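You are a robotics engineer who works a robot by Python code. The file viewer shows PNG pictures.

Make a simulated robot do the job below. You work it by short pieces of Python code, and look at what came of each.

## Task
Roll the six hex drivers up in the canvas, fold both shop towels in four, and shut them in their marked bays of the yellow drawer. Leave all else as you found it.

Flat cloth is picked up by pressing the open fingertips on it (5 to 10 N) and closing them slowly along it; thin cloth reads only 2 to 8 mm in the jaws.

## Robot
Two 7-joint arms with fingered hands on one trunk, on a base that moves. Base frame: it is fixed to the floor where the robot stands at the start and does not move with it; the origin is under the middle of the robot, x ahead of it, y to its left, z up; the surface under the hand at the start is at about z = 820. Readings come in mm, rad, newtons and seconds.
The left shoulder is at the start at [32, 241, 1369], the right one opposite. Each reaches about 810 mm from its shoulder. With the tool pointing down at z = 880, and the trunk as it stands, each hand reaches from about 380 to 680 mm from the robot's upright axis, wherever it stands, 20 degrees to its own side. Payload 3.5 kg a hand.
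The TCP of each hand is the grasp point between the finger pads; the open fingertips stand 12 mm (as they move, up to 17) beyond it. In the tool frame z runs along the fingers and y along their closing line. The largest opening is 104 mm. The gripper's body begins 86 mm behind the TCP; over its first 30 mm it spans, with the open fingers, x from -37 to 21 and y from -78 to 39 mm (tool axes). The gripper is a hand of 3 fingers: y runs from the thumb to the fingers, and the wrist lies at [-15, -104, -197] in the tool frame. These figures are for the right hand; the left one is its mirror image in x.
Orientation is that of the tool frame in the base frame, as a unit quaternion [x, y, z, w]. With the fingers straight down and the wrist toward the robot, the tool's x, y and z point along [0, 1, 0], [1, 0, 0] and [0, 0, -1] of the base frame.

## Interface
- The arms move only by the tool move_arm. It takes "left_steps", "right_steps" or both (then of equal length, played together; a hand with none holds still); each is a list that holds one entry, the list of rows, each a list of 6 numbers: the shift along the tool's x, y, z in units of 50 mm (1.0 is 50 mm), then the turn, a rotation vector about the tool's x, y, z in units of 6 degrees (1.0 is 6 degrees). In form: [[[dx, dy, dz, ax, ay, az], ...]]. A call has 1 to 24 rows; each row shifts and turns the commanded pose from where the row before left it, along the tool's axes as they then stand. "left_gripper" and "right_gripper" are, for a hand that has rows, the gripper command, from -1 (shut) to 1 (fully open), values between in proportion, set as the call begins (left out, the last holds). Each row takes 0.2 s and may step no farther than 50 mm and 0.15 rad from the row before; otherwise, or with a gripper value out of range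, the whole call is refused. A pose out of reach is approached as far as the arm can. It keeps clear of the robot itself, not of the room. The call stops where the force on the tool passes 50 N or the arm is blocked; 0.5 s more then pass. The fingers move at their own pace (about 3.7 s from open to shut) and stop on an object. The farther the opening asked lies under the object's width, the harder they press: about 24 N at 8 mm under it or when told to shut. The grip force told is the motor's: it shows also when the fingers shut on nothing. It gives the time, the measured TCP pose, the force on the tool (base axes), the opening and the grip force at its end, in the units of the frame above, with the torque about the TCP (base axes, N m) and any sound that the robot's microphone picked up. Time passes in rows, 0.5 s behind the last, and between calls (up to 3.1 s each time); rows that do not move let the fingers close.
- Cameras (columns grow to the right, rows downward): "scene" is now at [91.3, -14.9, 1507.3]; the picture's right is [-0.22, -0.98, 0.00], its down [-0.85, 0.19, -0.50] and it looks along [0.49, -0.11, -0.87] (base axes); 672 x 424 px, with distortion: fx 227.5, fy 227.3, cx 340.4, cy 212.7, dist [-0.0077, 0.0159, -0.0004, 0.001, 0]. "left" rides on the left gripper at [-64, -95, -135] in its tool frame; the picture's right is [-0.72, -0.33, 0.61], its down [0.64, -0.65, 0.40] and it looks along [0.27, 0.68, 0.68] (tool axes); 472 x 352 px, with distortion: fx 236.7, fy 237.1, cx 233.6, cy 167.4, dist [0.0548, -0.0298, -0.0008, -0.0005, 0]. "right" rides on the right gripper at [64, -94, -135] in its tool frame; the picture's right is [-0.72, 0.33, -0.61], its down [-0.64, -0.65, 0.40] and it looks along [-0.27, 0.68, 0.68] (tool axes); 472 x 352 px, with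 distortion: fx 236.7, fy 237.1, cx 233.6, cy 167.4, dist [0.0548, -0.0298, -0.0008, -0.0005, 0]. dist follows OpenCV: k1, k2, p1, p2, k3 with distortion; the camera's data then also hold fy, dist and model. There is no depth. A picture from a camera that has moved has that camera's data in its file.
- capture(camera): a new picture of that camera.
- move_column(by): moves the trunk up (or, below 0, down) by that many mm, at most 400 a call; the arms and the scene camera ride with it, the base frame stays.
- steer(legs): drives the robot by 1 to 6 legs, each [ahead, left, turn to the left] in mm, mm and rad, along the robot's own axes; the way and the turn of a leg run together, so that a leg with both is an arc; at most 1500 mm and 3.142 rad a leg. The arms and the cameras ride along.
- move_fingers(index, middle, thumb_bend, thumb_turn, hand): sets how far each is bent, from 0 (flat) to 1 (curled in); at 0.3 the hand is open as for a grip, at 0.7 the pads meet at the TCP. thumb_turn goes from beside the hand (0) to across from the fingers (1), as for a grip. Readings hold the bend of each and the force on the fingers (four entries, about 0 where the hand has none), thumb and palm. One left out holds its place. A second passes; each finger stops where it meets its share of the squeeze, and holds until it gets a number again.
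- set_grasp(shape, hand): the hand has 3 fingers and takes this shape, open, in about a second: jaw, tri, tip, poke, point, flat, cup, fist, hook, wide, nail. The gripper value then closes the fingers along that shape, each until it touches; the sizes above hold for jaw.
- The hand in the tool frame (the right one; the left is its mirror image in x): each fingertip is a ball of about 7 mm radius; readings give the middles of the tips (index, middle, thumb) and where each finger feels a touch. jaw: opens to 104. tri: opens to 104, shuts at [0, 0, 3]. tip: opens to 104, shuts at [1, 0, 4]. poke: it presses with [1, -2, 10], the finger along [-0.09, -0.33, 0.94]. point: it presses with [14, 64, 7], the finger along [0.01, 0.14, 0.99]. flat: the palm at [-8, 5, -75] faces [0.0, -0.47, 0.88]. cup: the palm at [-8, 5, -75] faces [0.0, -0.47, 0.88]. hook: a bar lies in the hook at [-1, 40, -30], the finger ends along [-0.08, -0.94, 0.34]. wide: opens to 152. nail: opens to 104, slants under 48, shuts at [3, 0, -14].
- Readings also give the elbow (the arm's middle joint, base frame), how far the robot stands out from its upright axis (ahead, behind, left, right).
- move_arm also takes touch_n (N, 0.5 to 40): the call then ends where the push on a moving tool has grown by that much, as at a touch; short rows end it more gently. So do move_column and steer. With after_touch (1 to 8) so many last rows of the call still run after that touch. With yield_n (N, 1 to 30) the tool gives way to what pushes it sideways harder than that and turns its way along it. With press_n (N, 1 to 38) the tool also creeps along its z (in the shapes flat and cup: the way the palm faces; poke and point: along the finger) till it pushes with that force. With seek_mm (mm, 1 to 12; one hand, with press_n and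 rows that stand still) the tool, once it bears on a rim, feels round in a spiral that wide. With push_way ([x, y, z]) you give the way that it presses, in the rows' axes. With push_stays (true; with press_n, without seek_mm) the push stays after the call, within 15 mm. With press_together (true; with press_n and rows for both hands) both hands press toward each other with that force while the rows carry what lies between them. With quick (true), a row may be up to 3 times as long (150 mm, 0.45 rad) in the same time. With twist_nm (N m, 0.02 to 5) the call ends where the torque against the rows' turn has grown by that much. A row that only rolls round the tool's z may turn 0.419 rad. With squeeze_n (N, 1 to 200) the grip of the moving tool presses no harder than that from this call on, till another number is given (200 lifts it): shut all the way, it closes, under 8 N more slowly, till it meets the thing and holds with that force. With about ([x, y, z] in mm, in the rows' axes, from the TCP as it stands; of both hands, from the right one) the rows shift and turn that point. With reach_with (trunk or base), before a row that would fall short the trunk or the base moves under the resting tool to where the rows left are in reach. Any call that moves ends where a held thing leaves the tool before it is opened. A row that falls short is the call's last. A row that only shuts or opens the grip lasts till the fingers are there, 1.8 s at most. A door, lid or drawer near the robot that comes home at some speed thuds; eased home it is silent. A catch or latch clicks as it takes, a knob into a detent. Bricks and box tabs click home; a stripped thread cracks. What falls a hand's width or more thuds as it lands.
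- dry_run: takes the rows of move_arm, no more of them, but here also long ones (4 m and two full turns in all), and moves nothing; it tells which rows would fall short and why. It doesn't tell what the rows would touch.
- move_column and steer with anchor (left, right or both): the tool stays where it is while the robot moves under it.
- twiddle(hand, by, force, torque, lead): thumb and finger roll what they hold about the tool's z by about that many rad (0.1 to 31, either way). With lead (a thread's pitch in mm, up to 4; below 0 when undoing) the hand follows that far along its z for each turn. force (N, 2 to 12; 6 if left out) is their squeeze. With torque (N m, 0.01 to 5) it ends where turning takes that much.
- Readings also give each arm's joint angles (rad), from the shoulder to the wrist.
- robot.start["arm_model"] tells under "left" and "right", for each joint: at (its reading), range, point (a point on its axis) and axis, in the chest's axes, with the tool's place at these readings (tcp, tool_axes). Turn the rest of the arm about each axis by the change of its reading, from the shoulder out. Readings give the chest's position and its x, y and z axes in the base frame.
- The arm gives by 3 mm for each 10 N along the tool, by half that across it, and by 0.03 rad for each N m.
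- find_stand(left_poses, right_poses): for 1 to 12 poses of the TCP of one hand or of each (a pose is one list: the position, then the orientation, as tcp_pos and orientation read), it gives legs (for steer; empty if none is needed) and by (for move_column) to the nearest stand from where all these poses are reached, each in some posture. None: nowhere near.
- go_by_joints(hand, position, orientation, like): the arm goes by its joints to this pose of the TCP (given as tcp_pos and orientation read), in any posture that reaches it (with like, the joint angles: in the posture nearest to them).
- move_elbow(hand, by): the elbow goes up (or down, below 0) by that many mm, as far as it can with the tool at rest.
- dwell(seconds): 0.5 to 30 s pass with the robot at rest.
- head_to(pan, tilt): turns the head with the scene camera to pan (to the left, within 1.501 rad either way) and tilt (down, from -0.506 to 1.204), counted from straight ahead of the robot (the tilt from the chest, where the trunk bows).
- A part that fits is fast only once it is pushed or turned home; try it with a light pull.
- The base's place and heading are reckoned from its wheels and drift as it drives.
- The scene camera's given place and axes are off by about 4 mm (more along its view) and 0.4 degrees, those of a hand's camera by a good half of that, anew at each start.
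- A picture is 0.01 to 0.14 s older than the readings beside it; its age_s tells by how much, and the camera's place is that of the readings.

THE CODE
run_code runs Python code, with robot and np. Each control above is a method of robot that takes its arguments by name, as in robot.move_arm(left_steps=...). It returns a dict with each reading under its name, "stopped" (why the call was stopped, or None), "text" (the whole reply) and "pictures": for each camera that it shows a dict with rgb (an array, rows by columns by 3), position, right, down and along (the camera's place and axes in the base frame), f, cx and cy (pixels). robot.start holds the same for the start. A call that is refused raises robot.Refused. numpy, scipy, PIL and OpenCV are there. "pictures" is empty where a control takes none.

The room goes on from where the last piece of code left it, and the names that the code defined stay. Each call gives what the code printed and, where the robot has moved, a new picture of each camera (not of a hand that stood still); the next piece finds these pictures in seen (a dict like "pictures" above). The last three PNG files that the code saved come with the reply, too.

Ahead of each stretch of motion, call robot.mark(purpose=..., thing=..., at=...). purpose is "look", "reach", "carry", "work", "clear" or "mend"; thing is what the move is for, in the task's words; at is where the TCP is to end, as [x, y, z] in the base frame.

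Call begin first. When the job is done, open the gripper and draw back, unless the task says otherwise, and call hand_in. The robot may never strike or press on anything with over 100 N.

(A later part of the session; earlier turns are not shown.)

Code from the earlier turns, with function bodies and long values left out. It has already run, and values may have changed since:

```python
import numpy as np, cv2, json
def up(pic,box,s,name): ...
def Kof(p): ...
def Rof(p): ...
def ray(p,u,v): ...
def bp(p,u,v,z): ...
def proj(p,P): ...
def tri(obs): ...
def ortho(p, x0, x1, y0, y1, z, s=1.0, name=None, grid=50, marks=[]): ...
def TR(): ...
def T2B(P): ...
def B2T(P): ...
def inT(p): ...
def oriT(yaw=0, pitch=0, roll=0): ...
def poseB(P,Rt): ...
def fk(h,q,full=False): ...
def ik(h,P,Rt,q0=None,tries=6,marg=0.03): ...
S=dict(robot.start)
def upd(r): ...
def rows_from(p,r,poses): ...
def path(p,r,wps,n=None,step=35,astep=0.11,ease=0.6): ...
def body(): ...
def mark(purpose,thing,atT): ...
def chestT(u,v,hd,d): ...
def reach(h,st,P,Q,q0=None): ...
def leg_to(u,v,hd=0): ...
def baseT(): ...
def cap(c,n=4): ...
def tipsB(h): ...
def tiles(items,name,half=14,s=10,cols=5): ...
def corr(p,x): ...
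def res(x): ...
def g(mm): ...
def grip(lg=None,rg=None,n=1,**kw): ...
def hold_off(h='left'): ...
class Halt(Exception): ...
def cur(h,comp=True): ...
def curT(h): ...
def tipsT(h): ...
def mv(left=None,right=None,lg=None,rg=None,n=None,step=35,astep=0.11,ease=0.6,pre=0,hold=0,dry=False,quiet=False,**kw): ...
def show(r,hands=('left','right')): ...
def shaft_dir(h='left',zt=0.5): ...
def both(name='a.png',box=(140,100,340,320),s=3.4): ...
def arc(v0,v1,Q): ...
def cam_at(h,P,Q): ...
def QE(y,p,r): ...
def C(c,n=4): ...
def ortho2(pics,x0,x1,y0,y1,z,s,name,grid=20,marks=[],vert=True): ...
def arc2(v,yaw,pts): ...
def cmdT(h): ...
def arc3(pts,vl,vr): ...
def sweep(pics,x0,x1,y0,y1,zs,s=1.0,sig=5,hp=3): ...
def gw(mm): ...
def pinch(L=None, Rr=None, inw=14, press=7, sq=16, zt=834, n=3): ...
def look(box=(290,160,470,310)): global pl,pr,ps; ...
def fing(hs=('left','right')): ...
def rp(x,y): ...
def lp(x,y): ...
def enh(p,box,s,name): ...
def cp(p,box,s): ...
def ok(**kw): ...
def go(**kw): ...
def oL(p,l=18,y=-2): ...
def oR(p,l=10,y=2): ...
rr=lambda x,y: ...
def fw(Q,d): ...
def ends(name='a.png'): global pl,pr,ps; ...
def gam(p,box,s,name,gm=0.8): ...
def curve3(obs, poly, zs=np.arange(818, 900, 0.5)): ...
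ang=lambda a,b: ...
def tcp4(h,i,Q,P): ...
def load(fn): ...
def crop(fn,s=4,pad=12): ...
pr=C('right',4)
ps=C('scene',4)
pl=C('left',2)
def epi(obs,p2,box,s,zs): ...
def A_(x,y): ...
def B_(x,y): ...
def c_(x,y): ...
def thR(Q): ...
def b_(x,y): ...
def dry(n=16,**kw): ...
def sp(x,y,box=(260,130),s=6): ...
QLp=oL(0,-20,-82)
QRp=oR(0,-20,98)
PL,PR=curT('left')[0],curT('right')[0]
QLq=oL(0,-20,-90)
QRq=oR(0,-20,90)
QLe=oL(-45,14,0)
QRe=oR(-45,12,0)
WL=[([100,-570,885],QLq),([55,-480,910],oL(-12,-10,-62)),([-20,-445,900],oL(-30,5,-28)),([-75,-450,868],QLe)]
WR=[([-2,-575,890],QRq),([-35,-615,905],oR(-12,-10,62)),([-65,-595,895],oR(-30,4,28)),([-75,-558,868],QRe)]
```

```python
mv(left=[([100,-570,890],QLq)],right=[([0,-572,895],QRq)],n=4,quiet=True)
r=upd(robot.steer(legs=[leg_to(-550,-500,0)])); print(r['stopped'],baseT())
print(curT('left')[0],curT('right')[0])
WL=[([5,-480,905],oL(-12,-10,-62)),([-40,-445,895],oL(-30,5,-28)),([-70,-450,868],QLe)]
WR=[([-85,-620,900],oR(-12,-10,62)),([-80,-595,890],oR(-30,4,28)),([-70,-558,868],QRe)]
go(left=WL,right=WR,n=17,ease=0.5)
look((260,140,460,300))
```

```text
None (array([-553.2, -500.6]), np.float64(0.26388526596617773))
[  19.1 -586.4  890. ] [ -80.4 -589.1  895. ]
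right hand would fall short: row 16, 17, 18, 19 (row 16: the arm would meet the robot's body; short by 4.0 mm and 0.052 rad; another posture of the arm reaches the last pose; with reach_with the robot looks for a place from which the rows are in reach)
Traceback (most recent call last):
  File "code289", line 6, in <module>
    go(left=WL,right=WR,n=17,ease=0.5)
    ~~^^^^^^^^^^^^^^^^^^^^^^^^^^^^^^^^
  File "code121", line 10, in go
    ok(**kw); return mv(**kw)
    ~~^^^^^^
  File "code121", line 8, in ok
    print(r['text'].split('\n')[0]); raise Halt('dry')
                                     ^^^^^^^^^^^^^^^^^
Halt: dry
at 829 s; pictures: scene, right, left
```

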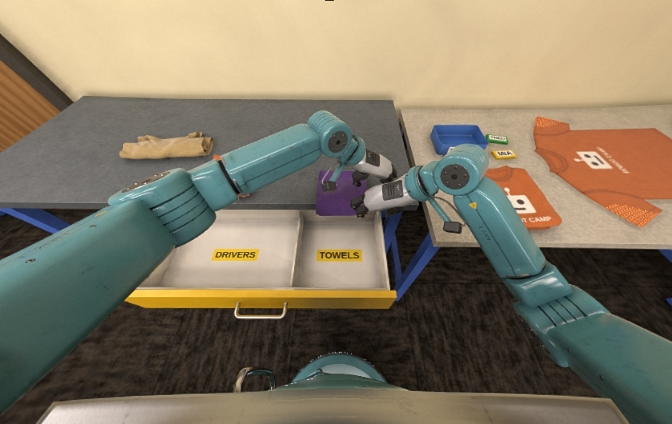

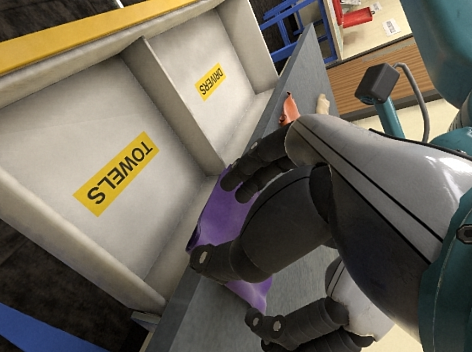

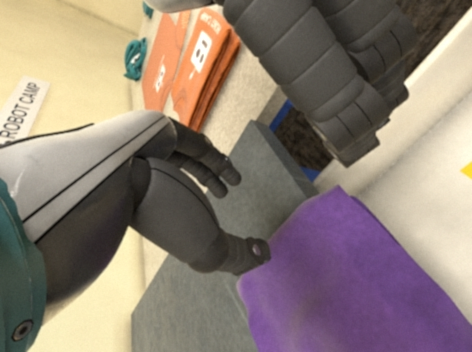

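```python
print(S['right_joint angles'],B2T(S['right_elbow']))
print('right alone'); dry(right=WR,n=18)
for lean,p in ((20,-45),(12,-35),(25,-40)):
    W=[([-85,-620,900],oR(-12,-10,62)),([-80,-595,890],oR(-28,lean/2,28)),([-70,-558,868],oR(p,lean,0))]
    print(lean,p); dry(left=WL,right=W,n=18)
print('far apart'); dry(left=WL[:2]+[([-70,-380,868],QLe)],right=WR,n=18)
```

```text
[0.606, 0.393, -0.494, 1.958, -2.192, 1.463, 2.225] [-330.7 -844.2  956. ]
right alone
right hand would fall short: row 15, 16, 17, 18 (row 15: the arm would meet the robot's body; short by 7.0 mm and 0.087 rad; another posture of the arm reaches the last pose; with reach_with the robot looks for a place from which the rows are in reach)
20 -45
right hand would fall short: row 17, 18 (row 17: the arm would meet the robot's body; short by 8.0 mm and 0.07 rad; another posture of the arm reaches the last pose; with reach_with the robot looks for a place from which the rows are in reach)
12 -35
right hand would fall short: row 15, 16, 17, 18 (row 15: the arm would meet the robot's body; short by 8.0 mm and 0.087 rad; another posture of the arm reaches the last pose; with reach_with the robot looks for a place from which the rows are in reach)
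25 -40
right hand would fall short: row 17, 18 (row 17: the arm would meet the robot's body; short by 3.0 mm and 0.035 rad; another posture of the arm reaches the last pose; with reach_with the robot looks for a place from which the rows are in reach)
far apart
right hand would fall short: row 15, 16, 17, 18 (row 15: the arm would meet the robot's body; short by 7.0 mm and 0.087 rad; another posture of the arm reaches the last pose; with reach_with the robot looks for a place from which the rows are in reach)
at 829 s; pictures: scene
```

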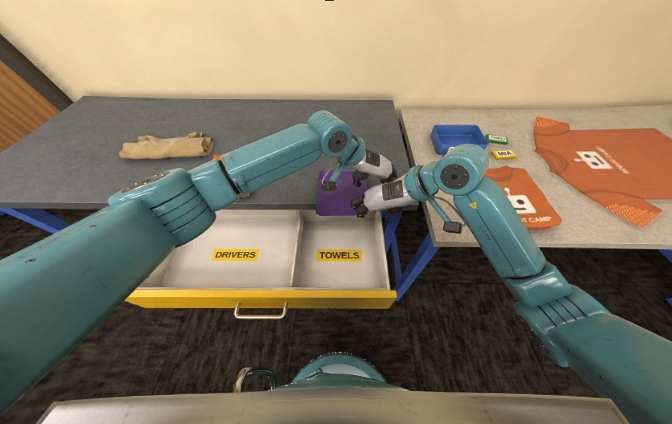

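```python
st=(-553.2,-500.6,0.26,170)
q0=np.array(S['right_joint angles']); c,Rc=chestT(*st)
for Pt,Qt in (([-90,-590,900],oR(-40,12,10)),([-70,-565,880],QRe)):
    e,qt=reach('right',st,Pt,Qt,q0=np.array([0.6,0.8,-1.1,2.0,0.0,-0.4,1.4])); print(e,qt.round(2))
    for t in np.linspace(0,1,6):
        p,r_,pts,_=fk('right',q0+(qt-q0)*t,True); print(round(t,1),(c+Rc@p).round(0),(Rc@r_[:,2]).round(1),(c+Rc@pts[3]).round(0))
```

```text
2.4528746034084836e-05 [ 0.4  0.7 -1.   2.2 -0.6 -0.8  1.4]
0.0 [ -84. -589.  905.] [ 0.4  0.  -0.9] [-336. -843.  960.]
0.2 [-110. -503.  951.] [ 0.4  0.5 -0.8] [-351. -860.  958.]
0.4 [-128. -467. 1011.] [ 0.5  0.7 -0.5] [-366. -877.  959.]
0.6 [-112. -480. 1042.] [ 0.6  0.7 -0.4] [-382. -894.  961.]
0.8 [ -81. -526. 1003.] [ 0.7  0.6 -0.4] [-397. -910.  965.]
1.0 [ -90. -590.  900.] [ 0.6  0.3 -0.7] [-413. -926.  971.]
2.730442980606439e-05 [ 0.4  0.5 -1.1  2.  -0.9 -1.   1.5]
0.0 [ -84. -589.  905.] [ 0.4  0.  -0.9] [-336. -843.  960.]
0.2 [-100. -492.  945.] [ 0.5  0.4 -0.8] [-350. -847.  953.]
0.4 [-107. -448.  998.] [ 0.5  0.7 -0.5] [-364. -852.  947.]
0.6 [ -87. -456. 1022.] [ 0.6  0.7 -0.3] [-379. -857.  942.]
0.8 [ -59. -501.  981.] [ 0.8  0.5 -0.4] [-395. -862.  937.]
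1.0 [ -70. -565.  880.] [ 0.7  0.2 -0.7] [-411. -867.  934.]
at 829 s; pictures: none, as the robot has not moved
```

```python
go(left=[([10,-480,905],oL(-12,-10,-62)),([-30,-400,895],oL(-30,5,-30)),([-55,-345,880],oL(-40,14,-12))],n=14,ease=0.5)
Pt=[-90,-590,900]; Qt=oR(-40,12,10)
r=upd(robot.go_by_joints(hand='right',position=[float(x) for x in T2B(Pt)],orientation=[float(x) for x in (TR()*Qt).as_quat()],like=[0.5,0.9,-1.1,2.2,-0.4,-0.7,1.3]))
show(r,['right']); print(r['stopped'],B2T(S['right_elbow']),curT('right')[0],cmdT('right'))
look((260,140,460,300))
```

```text
L [ -53.6 -345.8  880.1] ypr [-11.9 -40.  -14.1] F [ 0.7 -0.5 -2.2] gap 50.0 grip 0.0 q [0.07, 0.6, -0.41, 2.07, 0.04, -0.4, 0.69]
R [ -90.  -590.3  899.7] ypr [ 10.2 -40.   12. ] F [ 1.6  1.7 -0.1] gap 48.9 grip 0.0 q [0.33, 0.72, -0.94, 2.24, -0.56, -0.83, 1.34]
None [-417.7 -923.4  964. ] [ -90.  -590.3  899.7] [ -90.  -590.3  899.7]
at 837 s; pictures: scene, right, left, a.png, s.png
```

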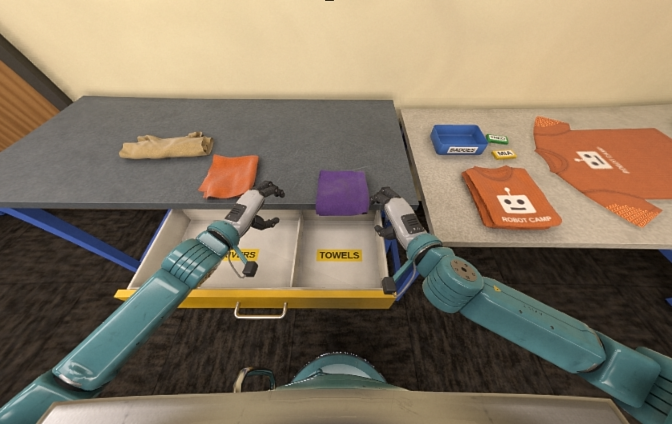

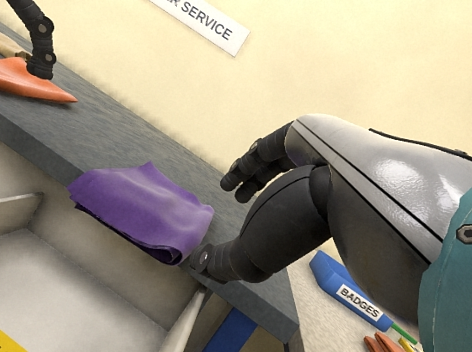

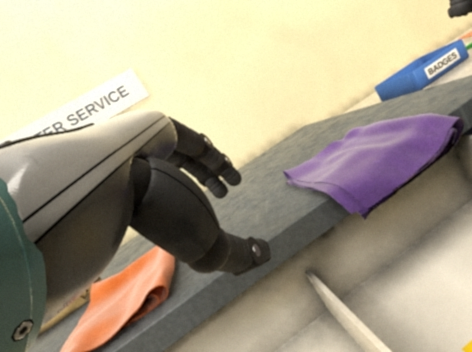

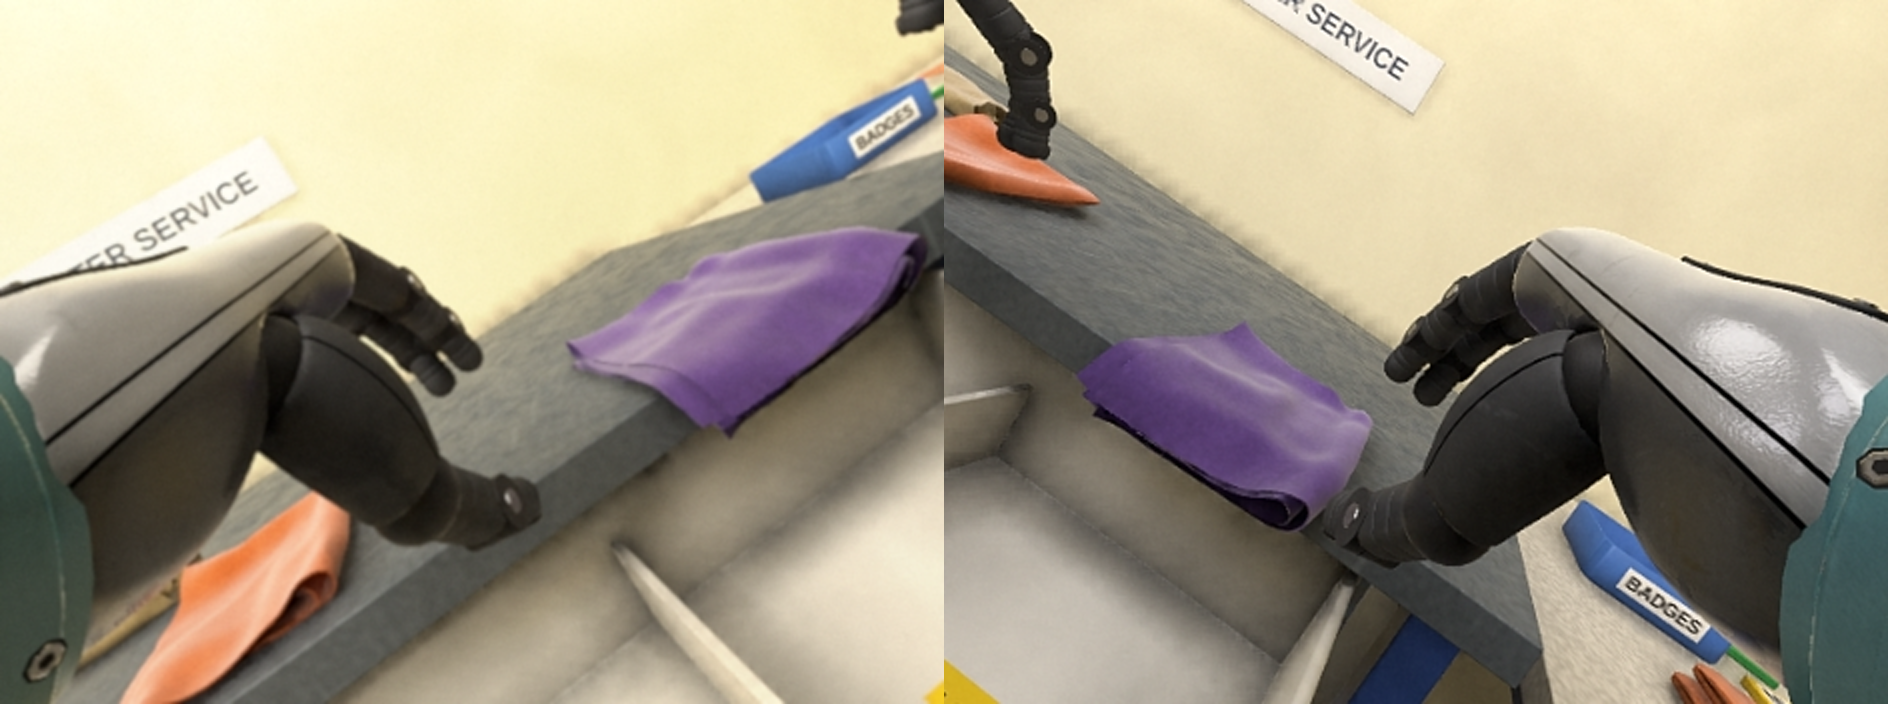

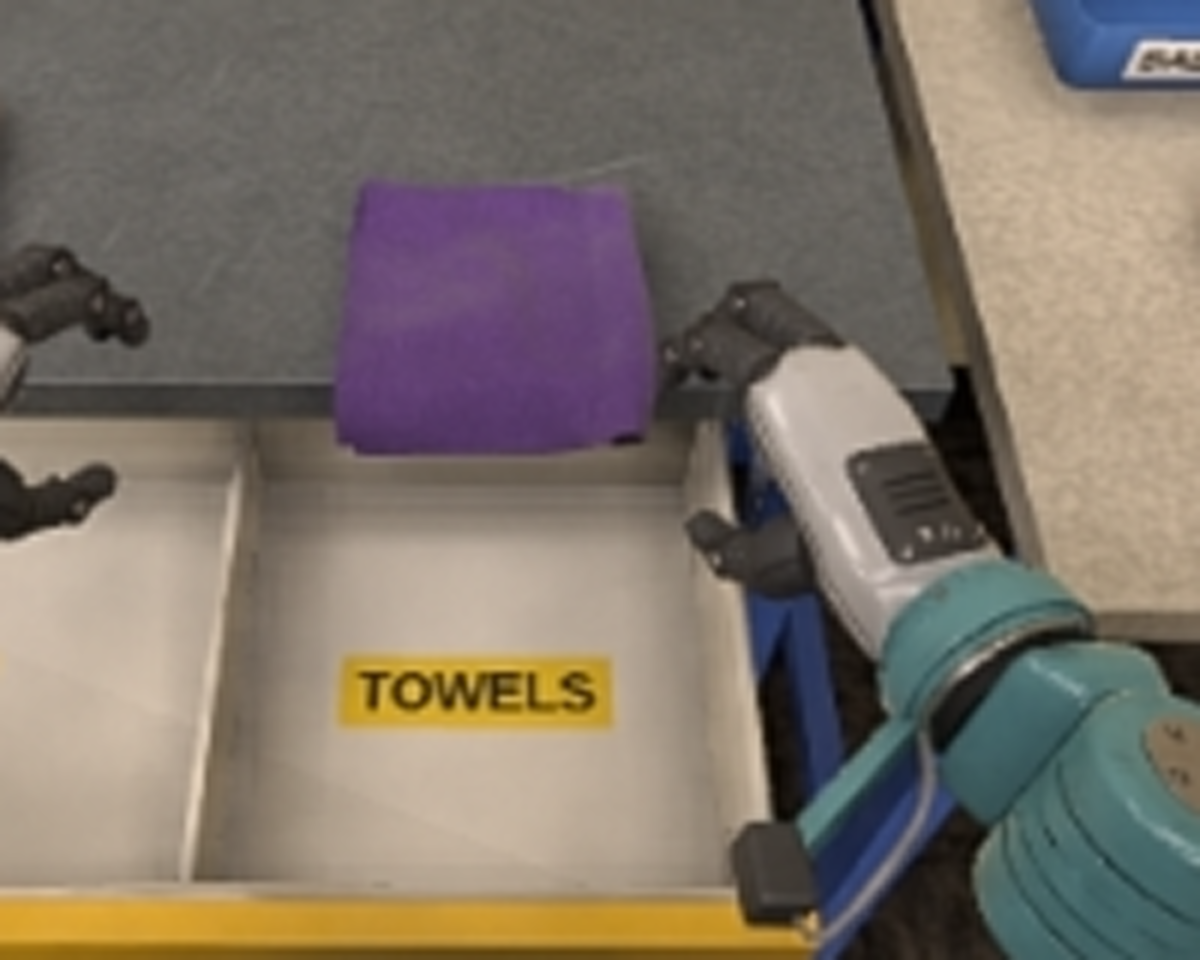

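```python
def sp(x,y,box=(260,140),s=6): return (ps,box[0]+(x+.5)/s-.5,box[1]+(y+.5)/s-.5)
gam(pl,(270,100,472,230),6,'b.png',0.6); gam(pr,(55,150,225,280),7,'c.png',0.6)
print('bottom corner',tri([sp(338,440),lp(699,430),rp(1078,375)]))
print('top corner',tri([sp(358,452),lp(722,428),rp(1084,393)]))
print('lowest',tri([lp(730,438),rp(1093,416)]))
print('loop top',tri([lp(905,250),rp(1300,500)]),'loop bottom',tri([lp(912,292),rp(1290,531)]))
print('far L',tri([sp(365,182),lp(568,344),rp(1245,322)]))
print('bench edge',bp(*sp(200,383),820.5),bp(*lp(560,457),820.5),bp(*rp(1400,550),820.5),bp(*rp(1000,295),820.5))
top=[lp(722,428),lp(790,380),lp(850,330),lp(885,285),lp(905,250)]
for x,y in((1130,422),(1180,457),(1220,480),(1260,492)): print('top edge',curve3(rp(x,y),top,zs=np.arange(780,860,.5)))
bot=[lp(730,438),lp(800,385),lp(860,335),lp(912,292)]
for x,y in((1130,437),(1180,467),(1220,500),(1260,522)): print('bot edge',curve3(rp(x,y),bot,zs=np.arange(780,860,.5)))
```

```text
bottom corner (array([ -18.8, -434.7,  804.4]), [[-0.4, 0.2], [0.1, -0.3], [1.1, 0.3]])
top corner (array([ -21.8, -444.1,  799.7]), [[-0.4, 0.0], [0.7, -0.1], [0.8, 0.2]])
lowest (array([ -12.5, -449.3,  786.4]), [[0.7, 0.7], [0.7, -0.6]])
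loop top (array([ -21.1, -573.1,  819.9]), [[-0.3, -0.2], [-0.2, 0.3]]) loop bottom (array([  -9.9, -577.6,  794. ]), [[-1.4, -1.1], [-1.0, 1.4]])
far L (array([ 122.7, -443.2,  839.5]), [[-0.2, -0.1], [0.0, -0.3], [-0.1, 0.4]])
bench edge [   4.  -369.2  820.5] [   8.9 -374.1  820.5] [  -2.3 -634.7  820.5] [ -27.3 -380.4  820.5]
top edge (array([ -49.4, -486.1,  818.5]), 0.02)
top edge (array([ -21.5, -506.4,  801. ]), 0.0)
top edge (array([ -19.9, -531. ,  802.5]), 0.03)
top edge (array([ -23. , -553.2,  812. ]), 0.05)
bot edge (array([  -3.7, -469.4,  782. ]), 0.0)
bot edge (array([ -29.3, -511.8,  801.5]), 0.02)
bot edge (array([   0.3, -533. ,  780. ]), 1.84)
bot edge (array([   5.5, -559.3,  780. ]), 0.22)
at 837 s; pictures: b.png, c.png
```

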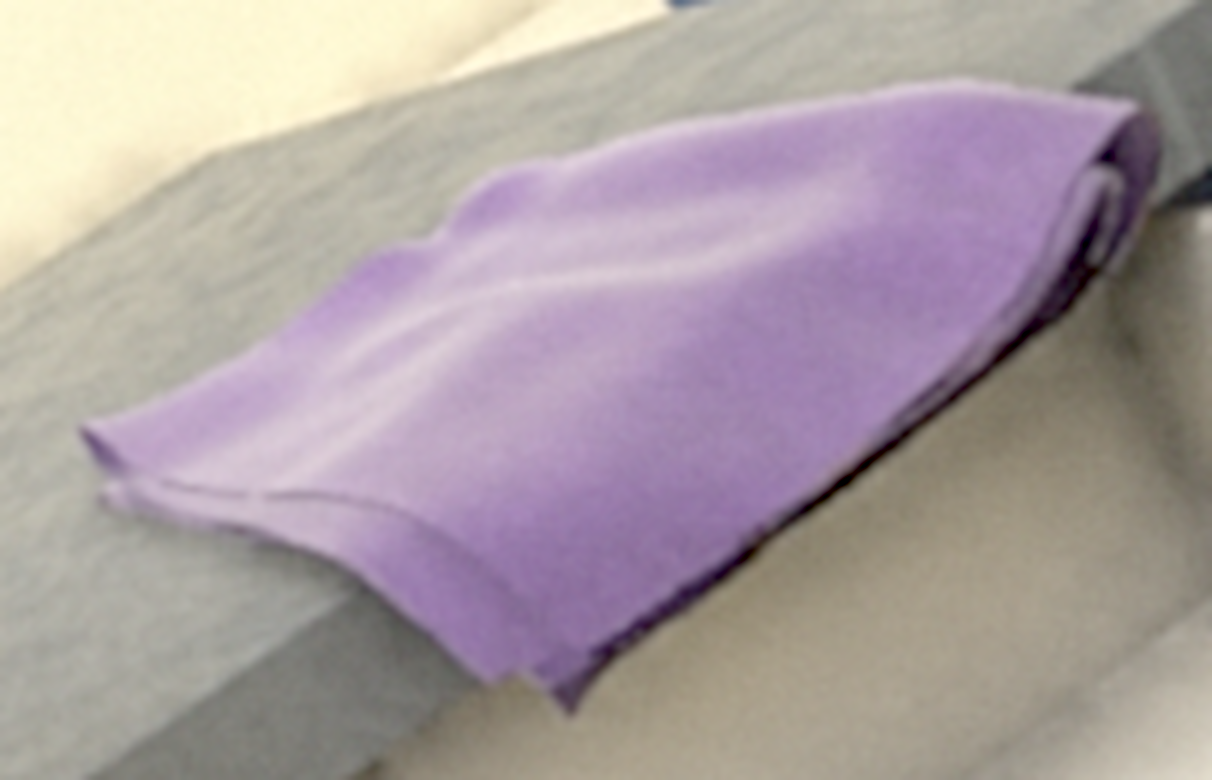

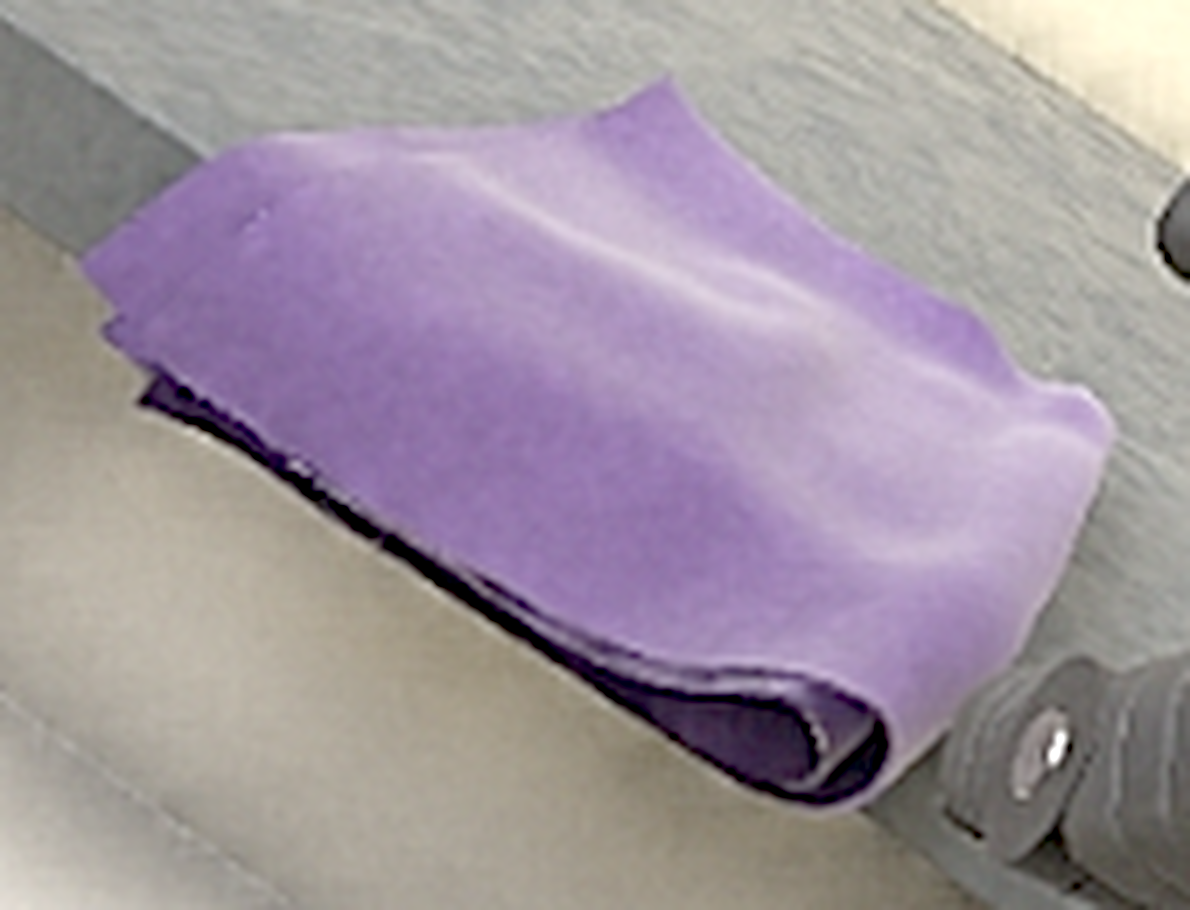

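```python
QLe=oL(-50,14,0); QRe=oR(-50,13,0); vL,vR=-463,-566
mark('reach','purple shop towel near edge',[22,vR,814])
go(left=[([-45,-430,850],oL(-47,14,-4)),([-22,vL,818],QLe),([20,vL,814],QLe)],right=[([-55,-572,855],oR(-47,13,3)),([-22,vR,819],QRe),([20,vR,816],QRe)],n=12,lg=gw(85),rg=gw(85))
def tipsT(h):
    P,Q=curT(h); return [(P+Q.apply(t)).round(0).tolist() for t in S[h+'_fingertips']]
print(tipsT('left'),tipsT('right'))
look((260,140,460,300))
```

```text
L [  20.3 -463.3  813.9] ypr [  0.1 -50.1 -14.3] F [ 1.9 -1.1 -2.8] gap 84.4 grip 0.1 q [0.49, 0.3, -1.03, 1.44, -1.25, -0.71, 1.95]
R [  19.9 -565.7  815.9] ypr [ -0.2 -50.1  12.9] F [1.3 1.7 0.1] gap 85.3 grip 0.0 q [0.4, 0.32, -0.89, 1.5, -1.28, -0.64, 1.88]
[[53.0, -469.0, 850.0], [57.0, -453.0, 847.0], [-10.0, -465.0, 774.0]] [[53.0, -559.0, 852.0], [56.0, -576.0, 850.0], [-10.0, -565.0, 775.0]]
at 842 s; pictures: scene, right, left, a.png, s.png
```

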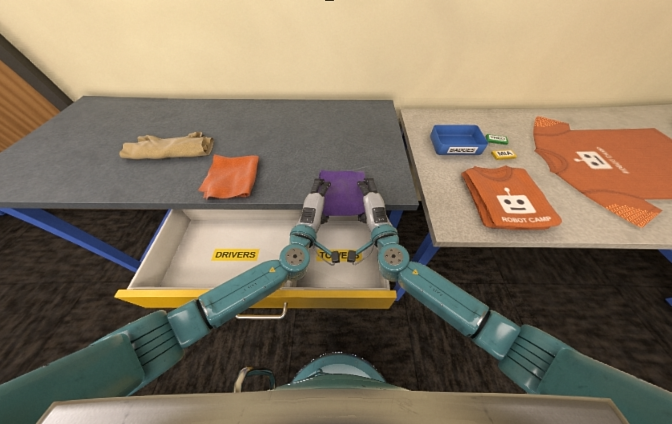

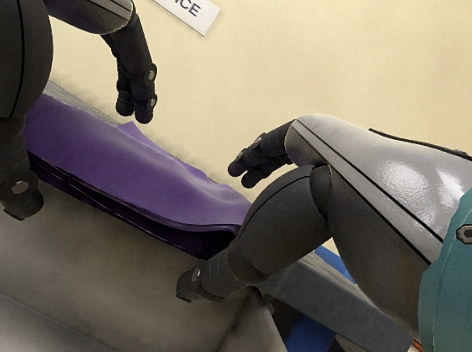

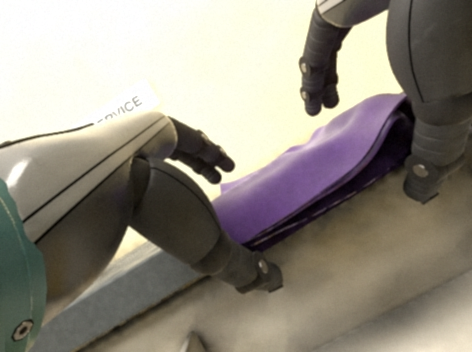

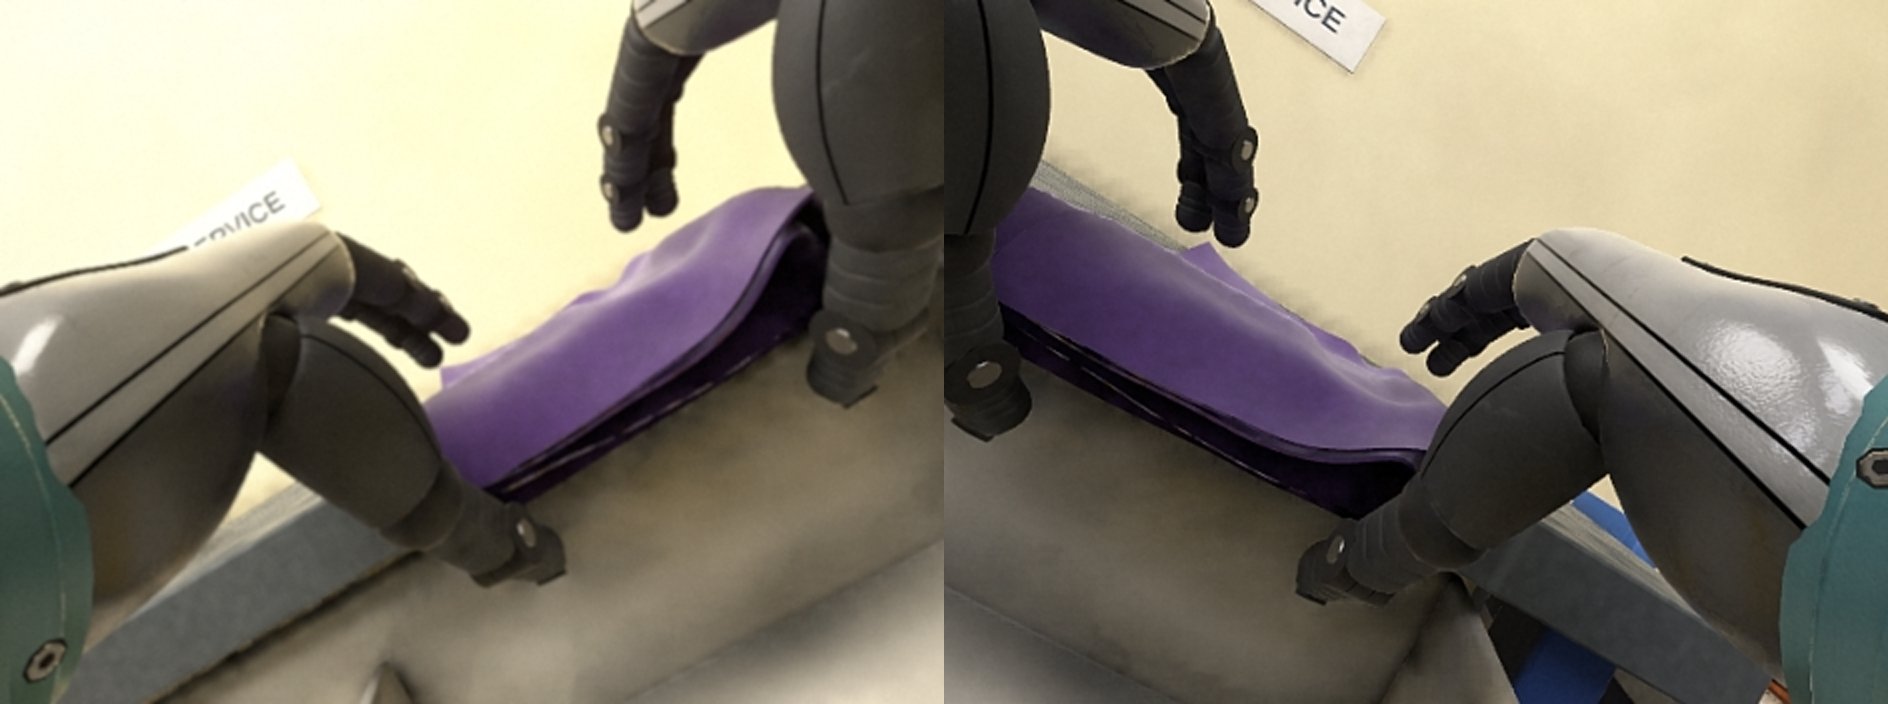

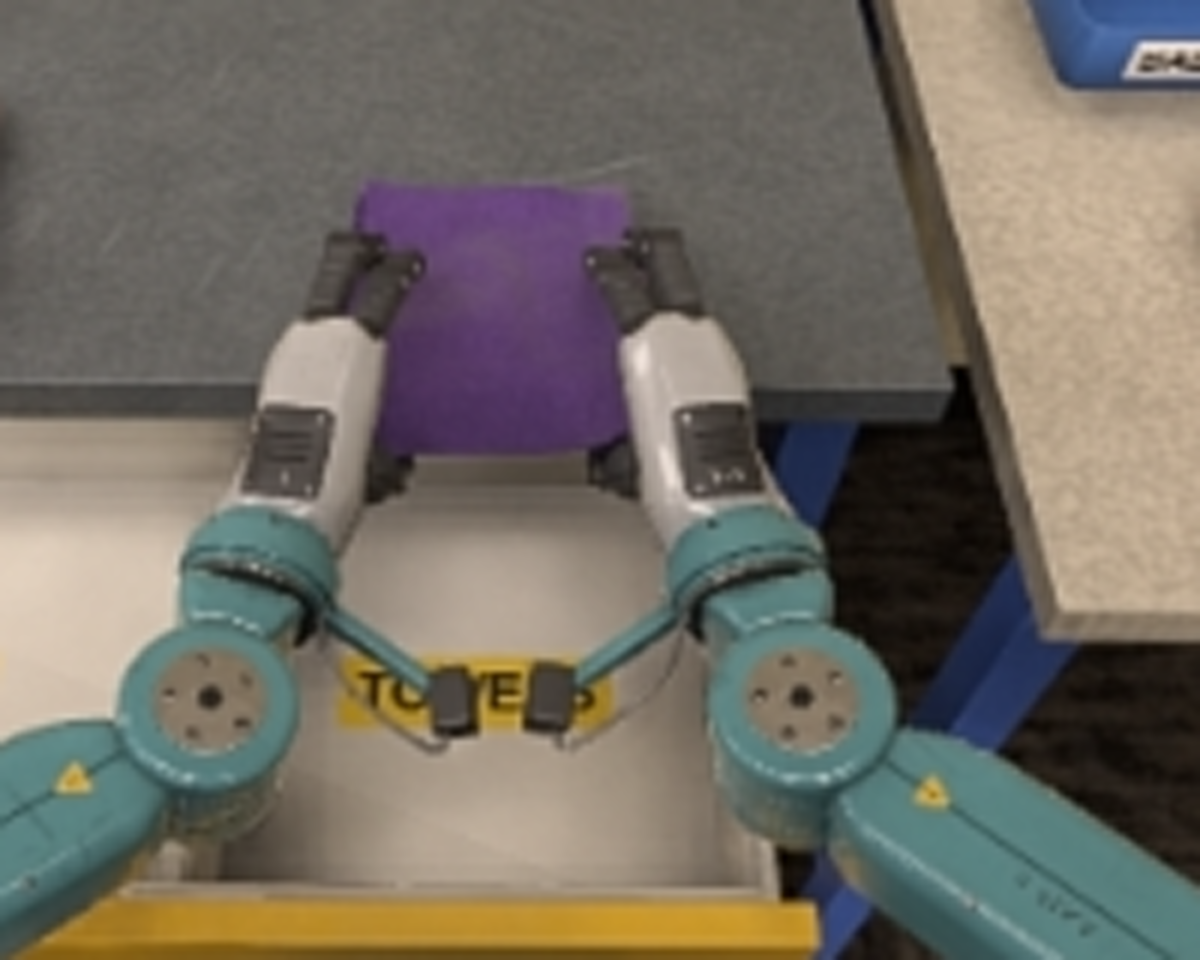

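```python
def tcp_from_thumb(Q,u,v,z,gap): return np.array([u,v,z],float)-Q.apply([0,-(gap/2+7.5),2])
seq=[(-14,782,77),(-20,793,68),(-25,808,57),(-24,824,46),(-17,822,45),(-10,817,45)]
mark('work','purple shop towel near edge',tcp_from_thumb(QRe,-10,vR,817,45))
mv(left=[(tcp_from_thumb(QLe,u,vL,z,g_),QLe) for u,z,g_ in seq[:4]],right=[(tcp_from_thumb(QRe,u,vR,z,g_),QRe) for u,z,g_ in seq[:4]],n=8,ease=0,lg=gw(45),rg=gw(45),quiet=True)
mv(left=[(tcp_from_thumb(QLe,u,vL,z,g_),QLe) for u,z,g_ in seq[4:]],right=[(tcp_from_thumb(QRe,u,vR,z,g_),QRe) for u,z,g_ in seq[4:]],n=3)
print(tipsT('left'),tipsT('right'))
look((290,160,400,240))
```

```text
L [   8.9 -463.   840.3] ypr [ -0.5 -50.  -13.6] F [ 2.   0.5 -1.8] gap 45.1 grip 0.0 q [0.46, 0.33, -1.0, 1.59, -1.14, -0.74, 1.78]
R [   8.5 -565.9  841.2] ypr [  0.3 -50.1  12.9] F [1.4 1.6 0.5] gap 44.5 grip 0.0 q [0.37, 0.35, -0.87, 1.64, -1.15, -0.65, 1.73]
[[30.0, -471.0, 861.0], [33.0, -454.0, 859.0], [-8.0, -463.0, 816.0]] [[29.0, -559.0, 861.0], [32.0, -576.0, 859.0], [-9.0, -566.0, 816.0]]
at 845 s; pictures: scene, right, left, a.png, s.png
```

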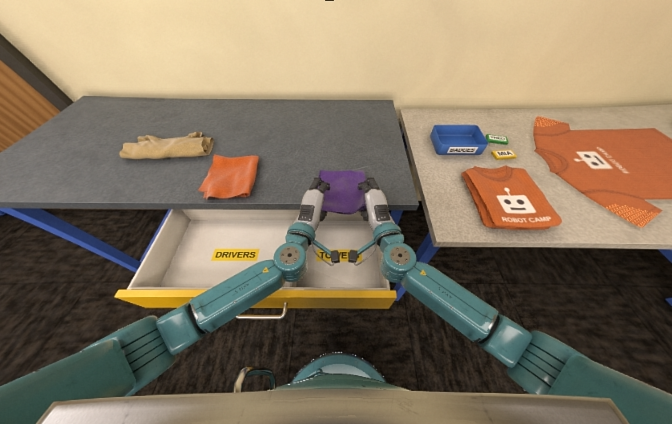

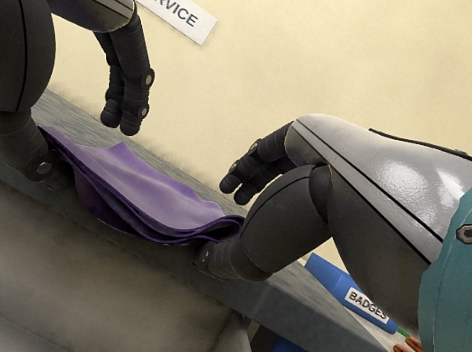

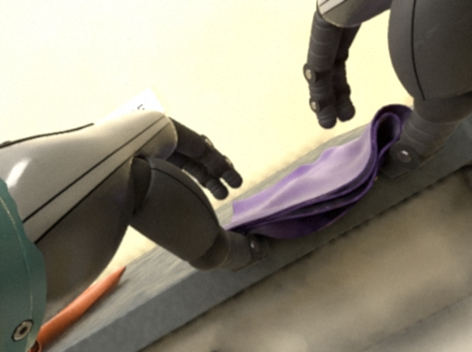

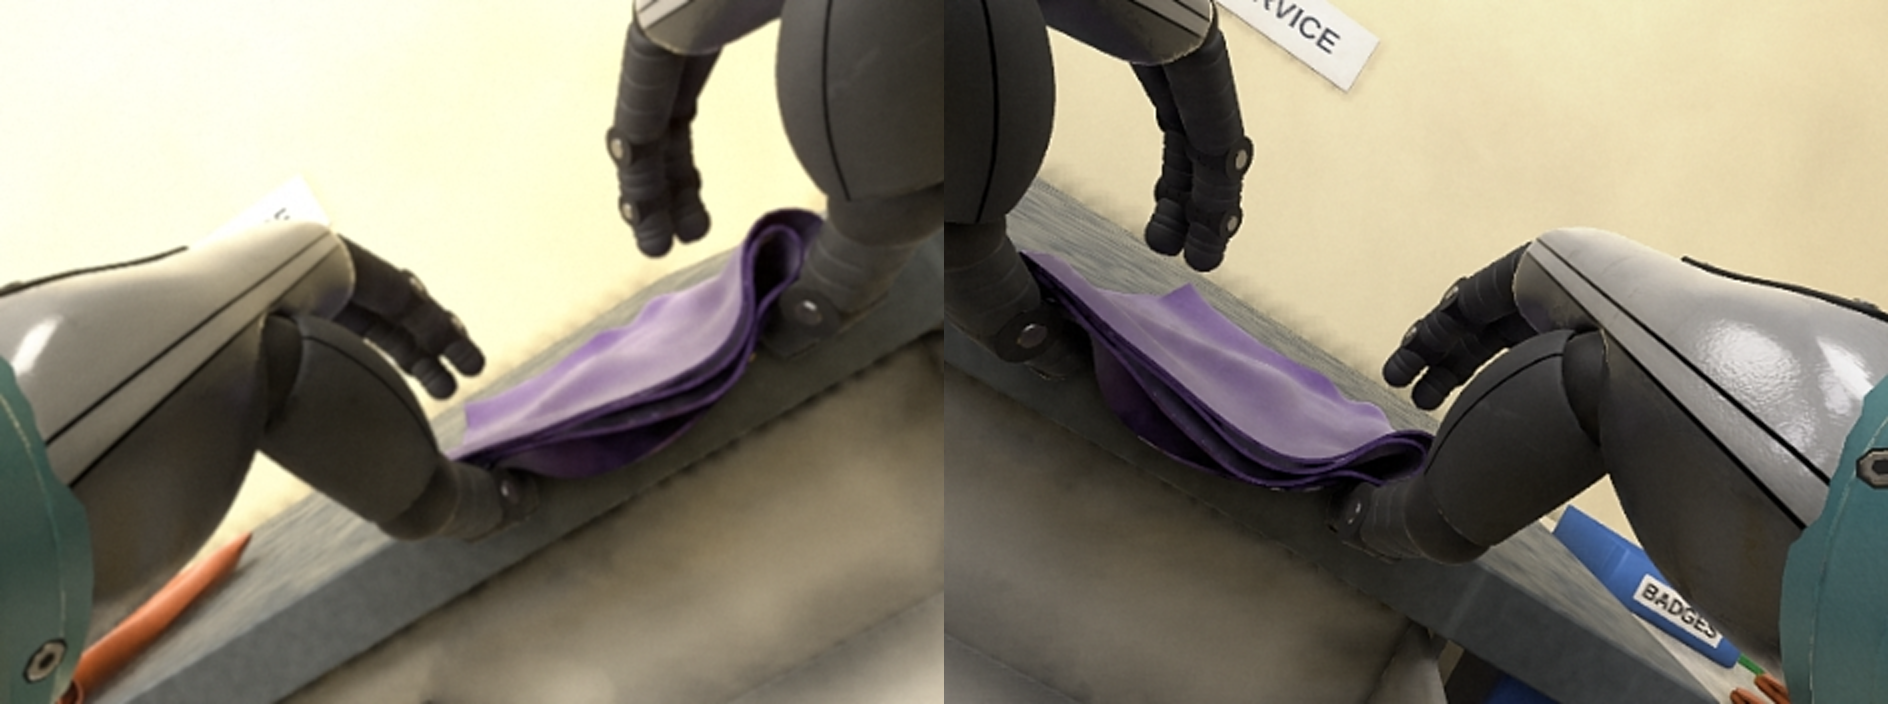

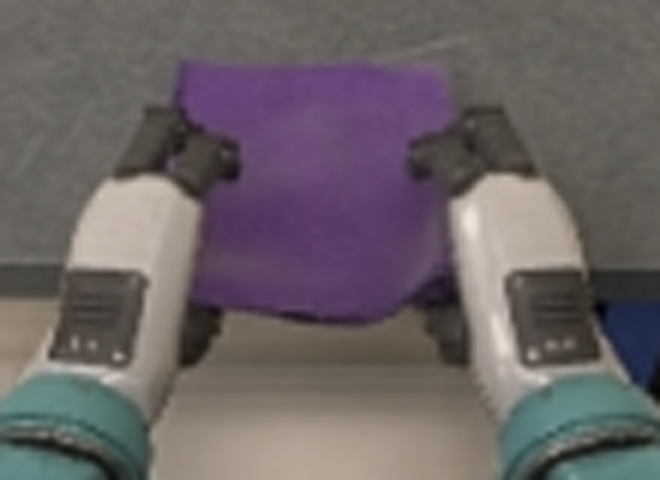

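```python
mv(left=[(tcp_from_thumb(QLe,-7,vL,818,3),QLe)],right=[(tcp_from_thumb(QRe,-7,vR,818,3),QRe)],n=8,ease=0,hold=2,lg=-1,rg=-1,squeeze_n=14)
print(tipsT('left'),tipsT('right'),S['left_fingertips'],S['right_fingertips'],S['left_finger forces'],S['right_finger forces'])
look((290,160,400,240))
```

```text
L [  -1.5 -462.3  829.6] ypr [  0.1 -50.5 -13.7] F [ 3.1 -1.   4.7] gap 0.0 grip 14.6 q [0.44, 0.33, -1.03, 1.57, -1.2, -0.76, 1.84]
R [  -2.6 -566.1  829.6] ypr [ -0.2 -49.9  12.9] F [2.2 2.1 5.4] gap 0.0 grip 13.8 q [0.34, 0.34, -0.87, 1.63, -1.21, -0.66, 1.77]
[[5.0, -469.0, 833.0], [10.0, -453.0, 832.0], [-4.0, -464.0, 820.0]] [[0.0, -557.0, 831.0], [8.0, -576.0, 829.0], [-6.0, -566.0, 819.0]] [[-5.7, 6.6, 4.7], [10.9, 9.3, 4.9], [-0.3, -9.3, 4.2]] [[8.4, 2.9, 3.2], [-11.8, 6.6, 6.1], [-0.8, -10.9, 4.0]] [0.0, 0.1, 0.0, 0.1, 0.0, 0.1] [0.0, 0.1, 0.1, 0.0, 0.1, 0.1]
at 848 s; pictures: scene, right, left, a.png, s.png
```

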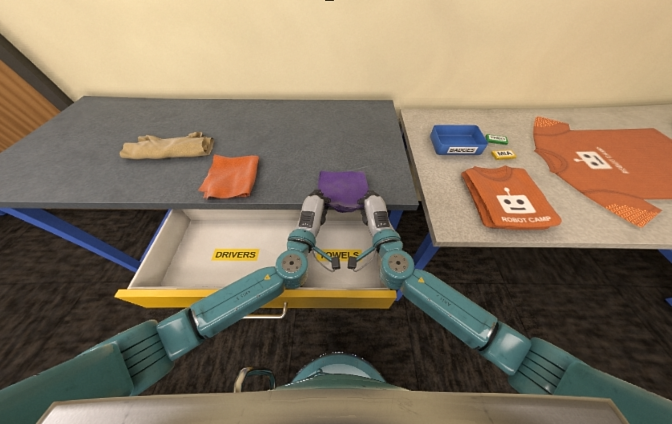

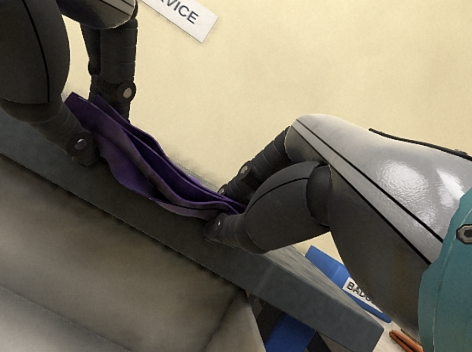

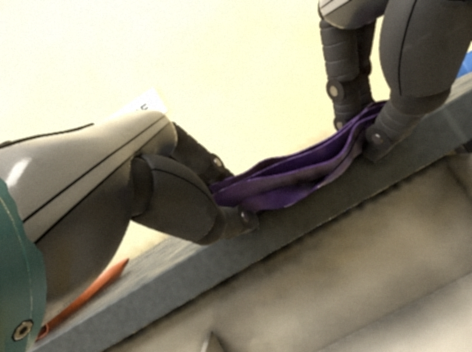

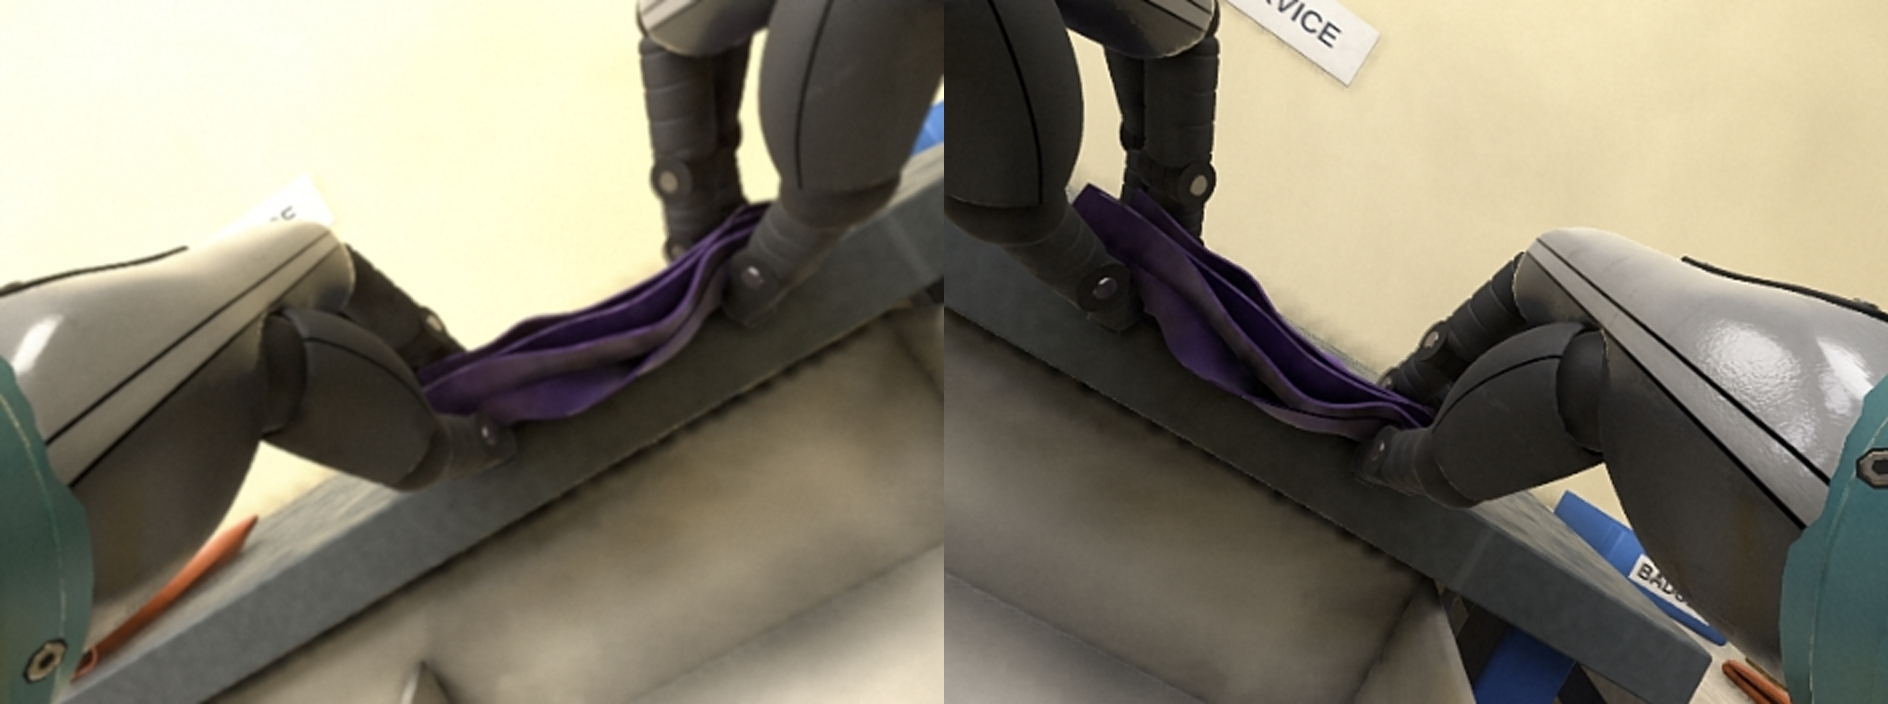

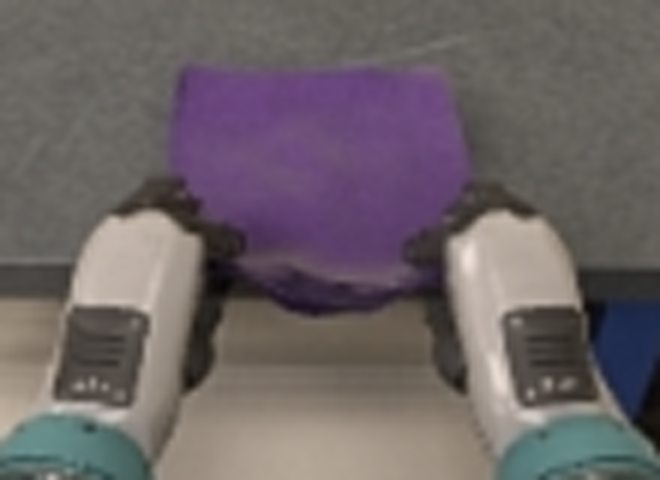

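```python
pts=[(-28,838,2,-42),(-62,822,5,-31),(-95,785,8,-19),(-120,748,10,-10),(-142,725,10,-6)]
mark('carry','purple shop towel',[-142,vR+10,725])
go(left=[([u,vL+dv,z],oL(p,14,0)) for u,z,dv,p in pts],right=[([u,vR+dv,z],oR(p,13,0)) for u,z,dv,p in pts],n=16,ease=0.4,hold=2)
look((270,190,420,310))
```

```text
L [-143.1 -453.1  722.8] ypr [ -0.   -5.5 -14.2] F [-0.7  0.5  0.9] gap 0.0 grip 13.8 q [0.36, 0.45, -1.07, 1.87, -0.19, -1.06, 1.31]
R [-142.5 -556.4  723.3] ypr [ 0.2 -6.1 13.2] F [ 1.2  0.9 -0.2] gap 0.0 grip 13.6 q [0.29, 0.44, -0.98, 1.88, -0.22, -1.05, 1.24]
at 851 s; pictures: scene, right, left, a.png, s.png
```

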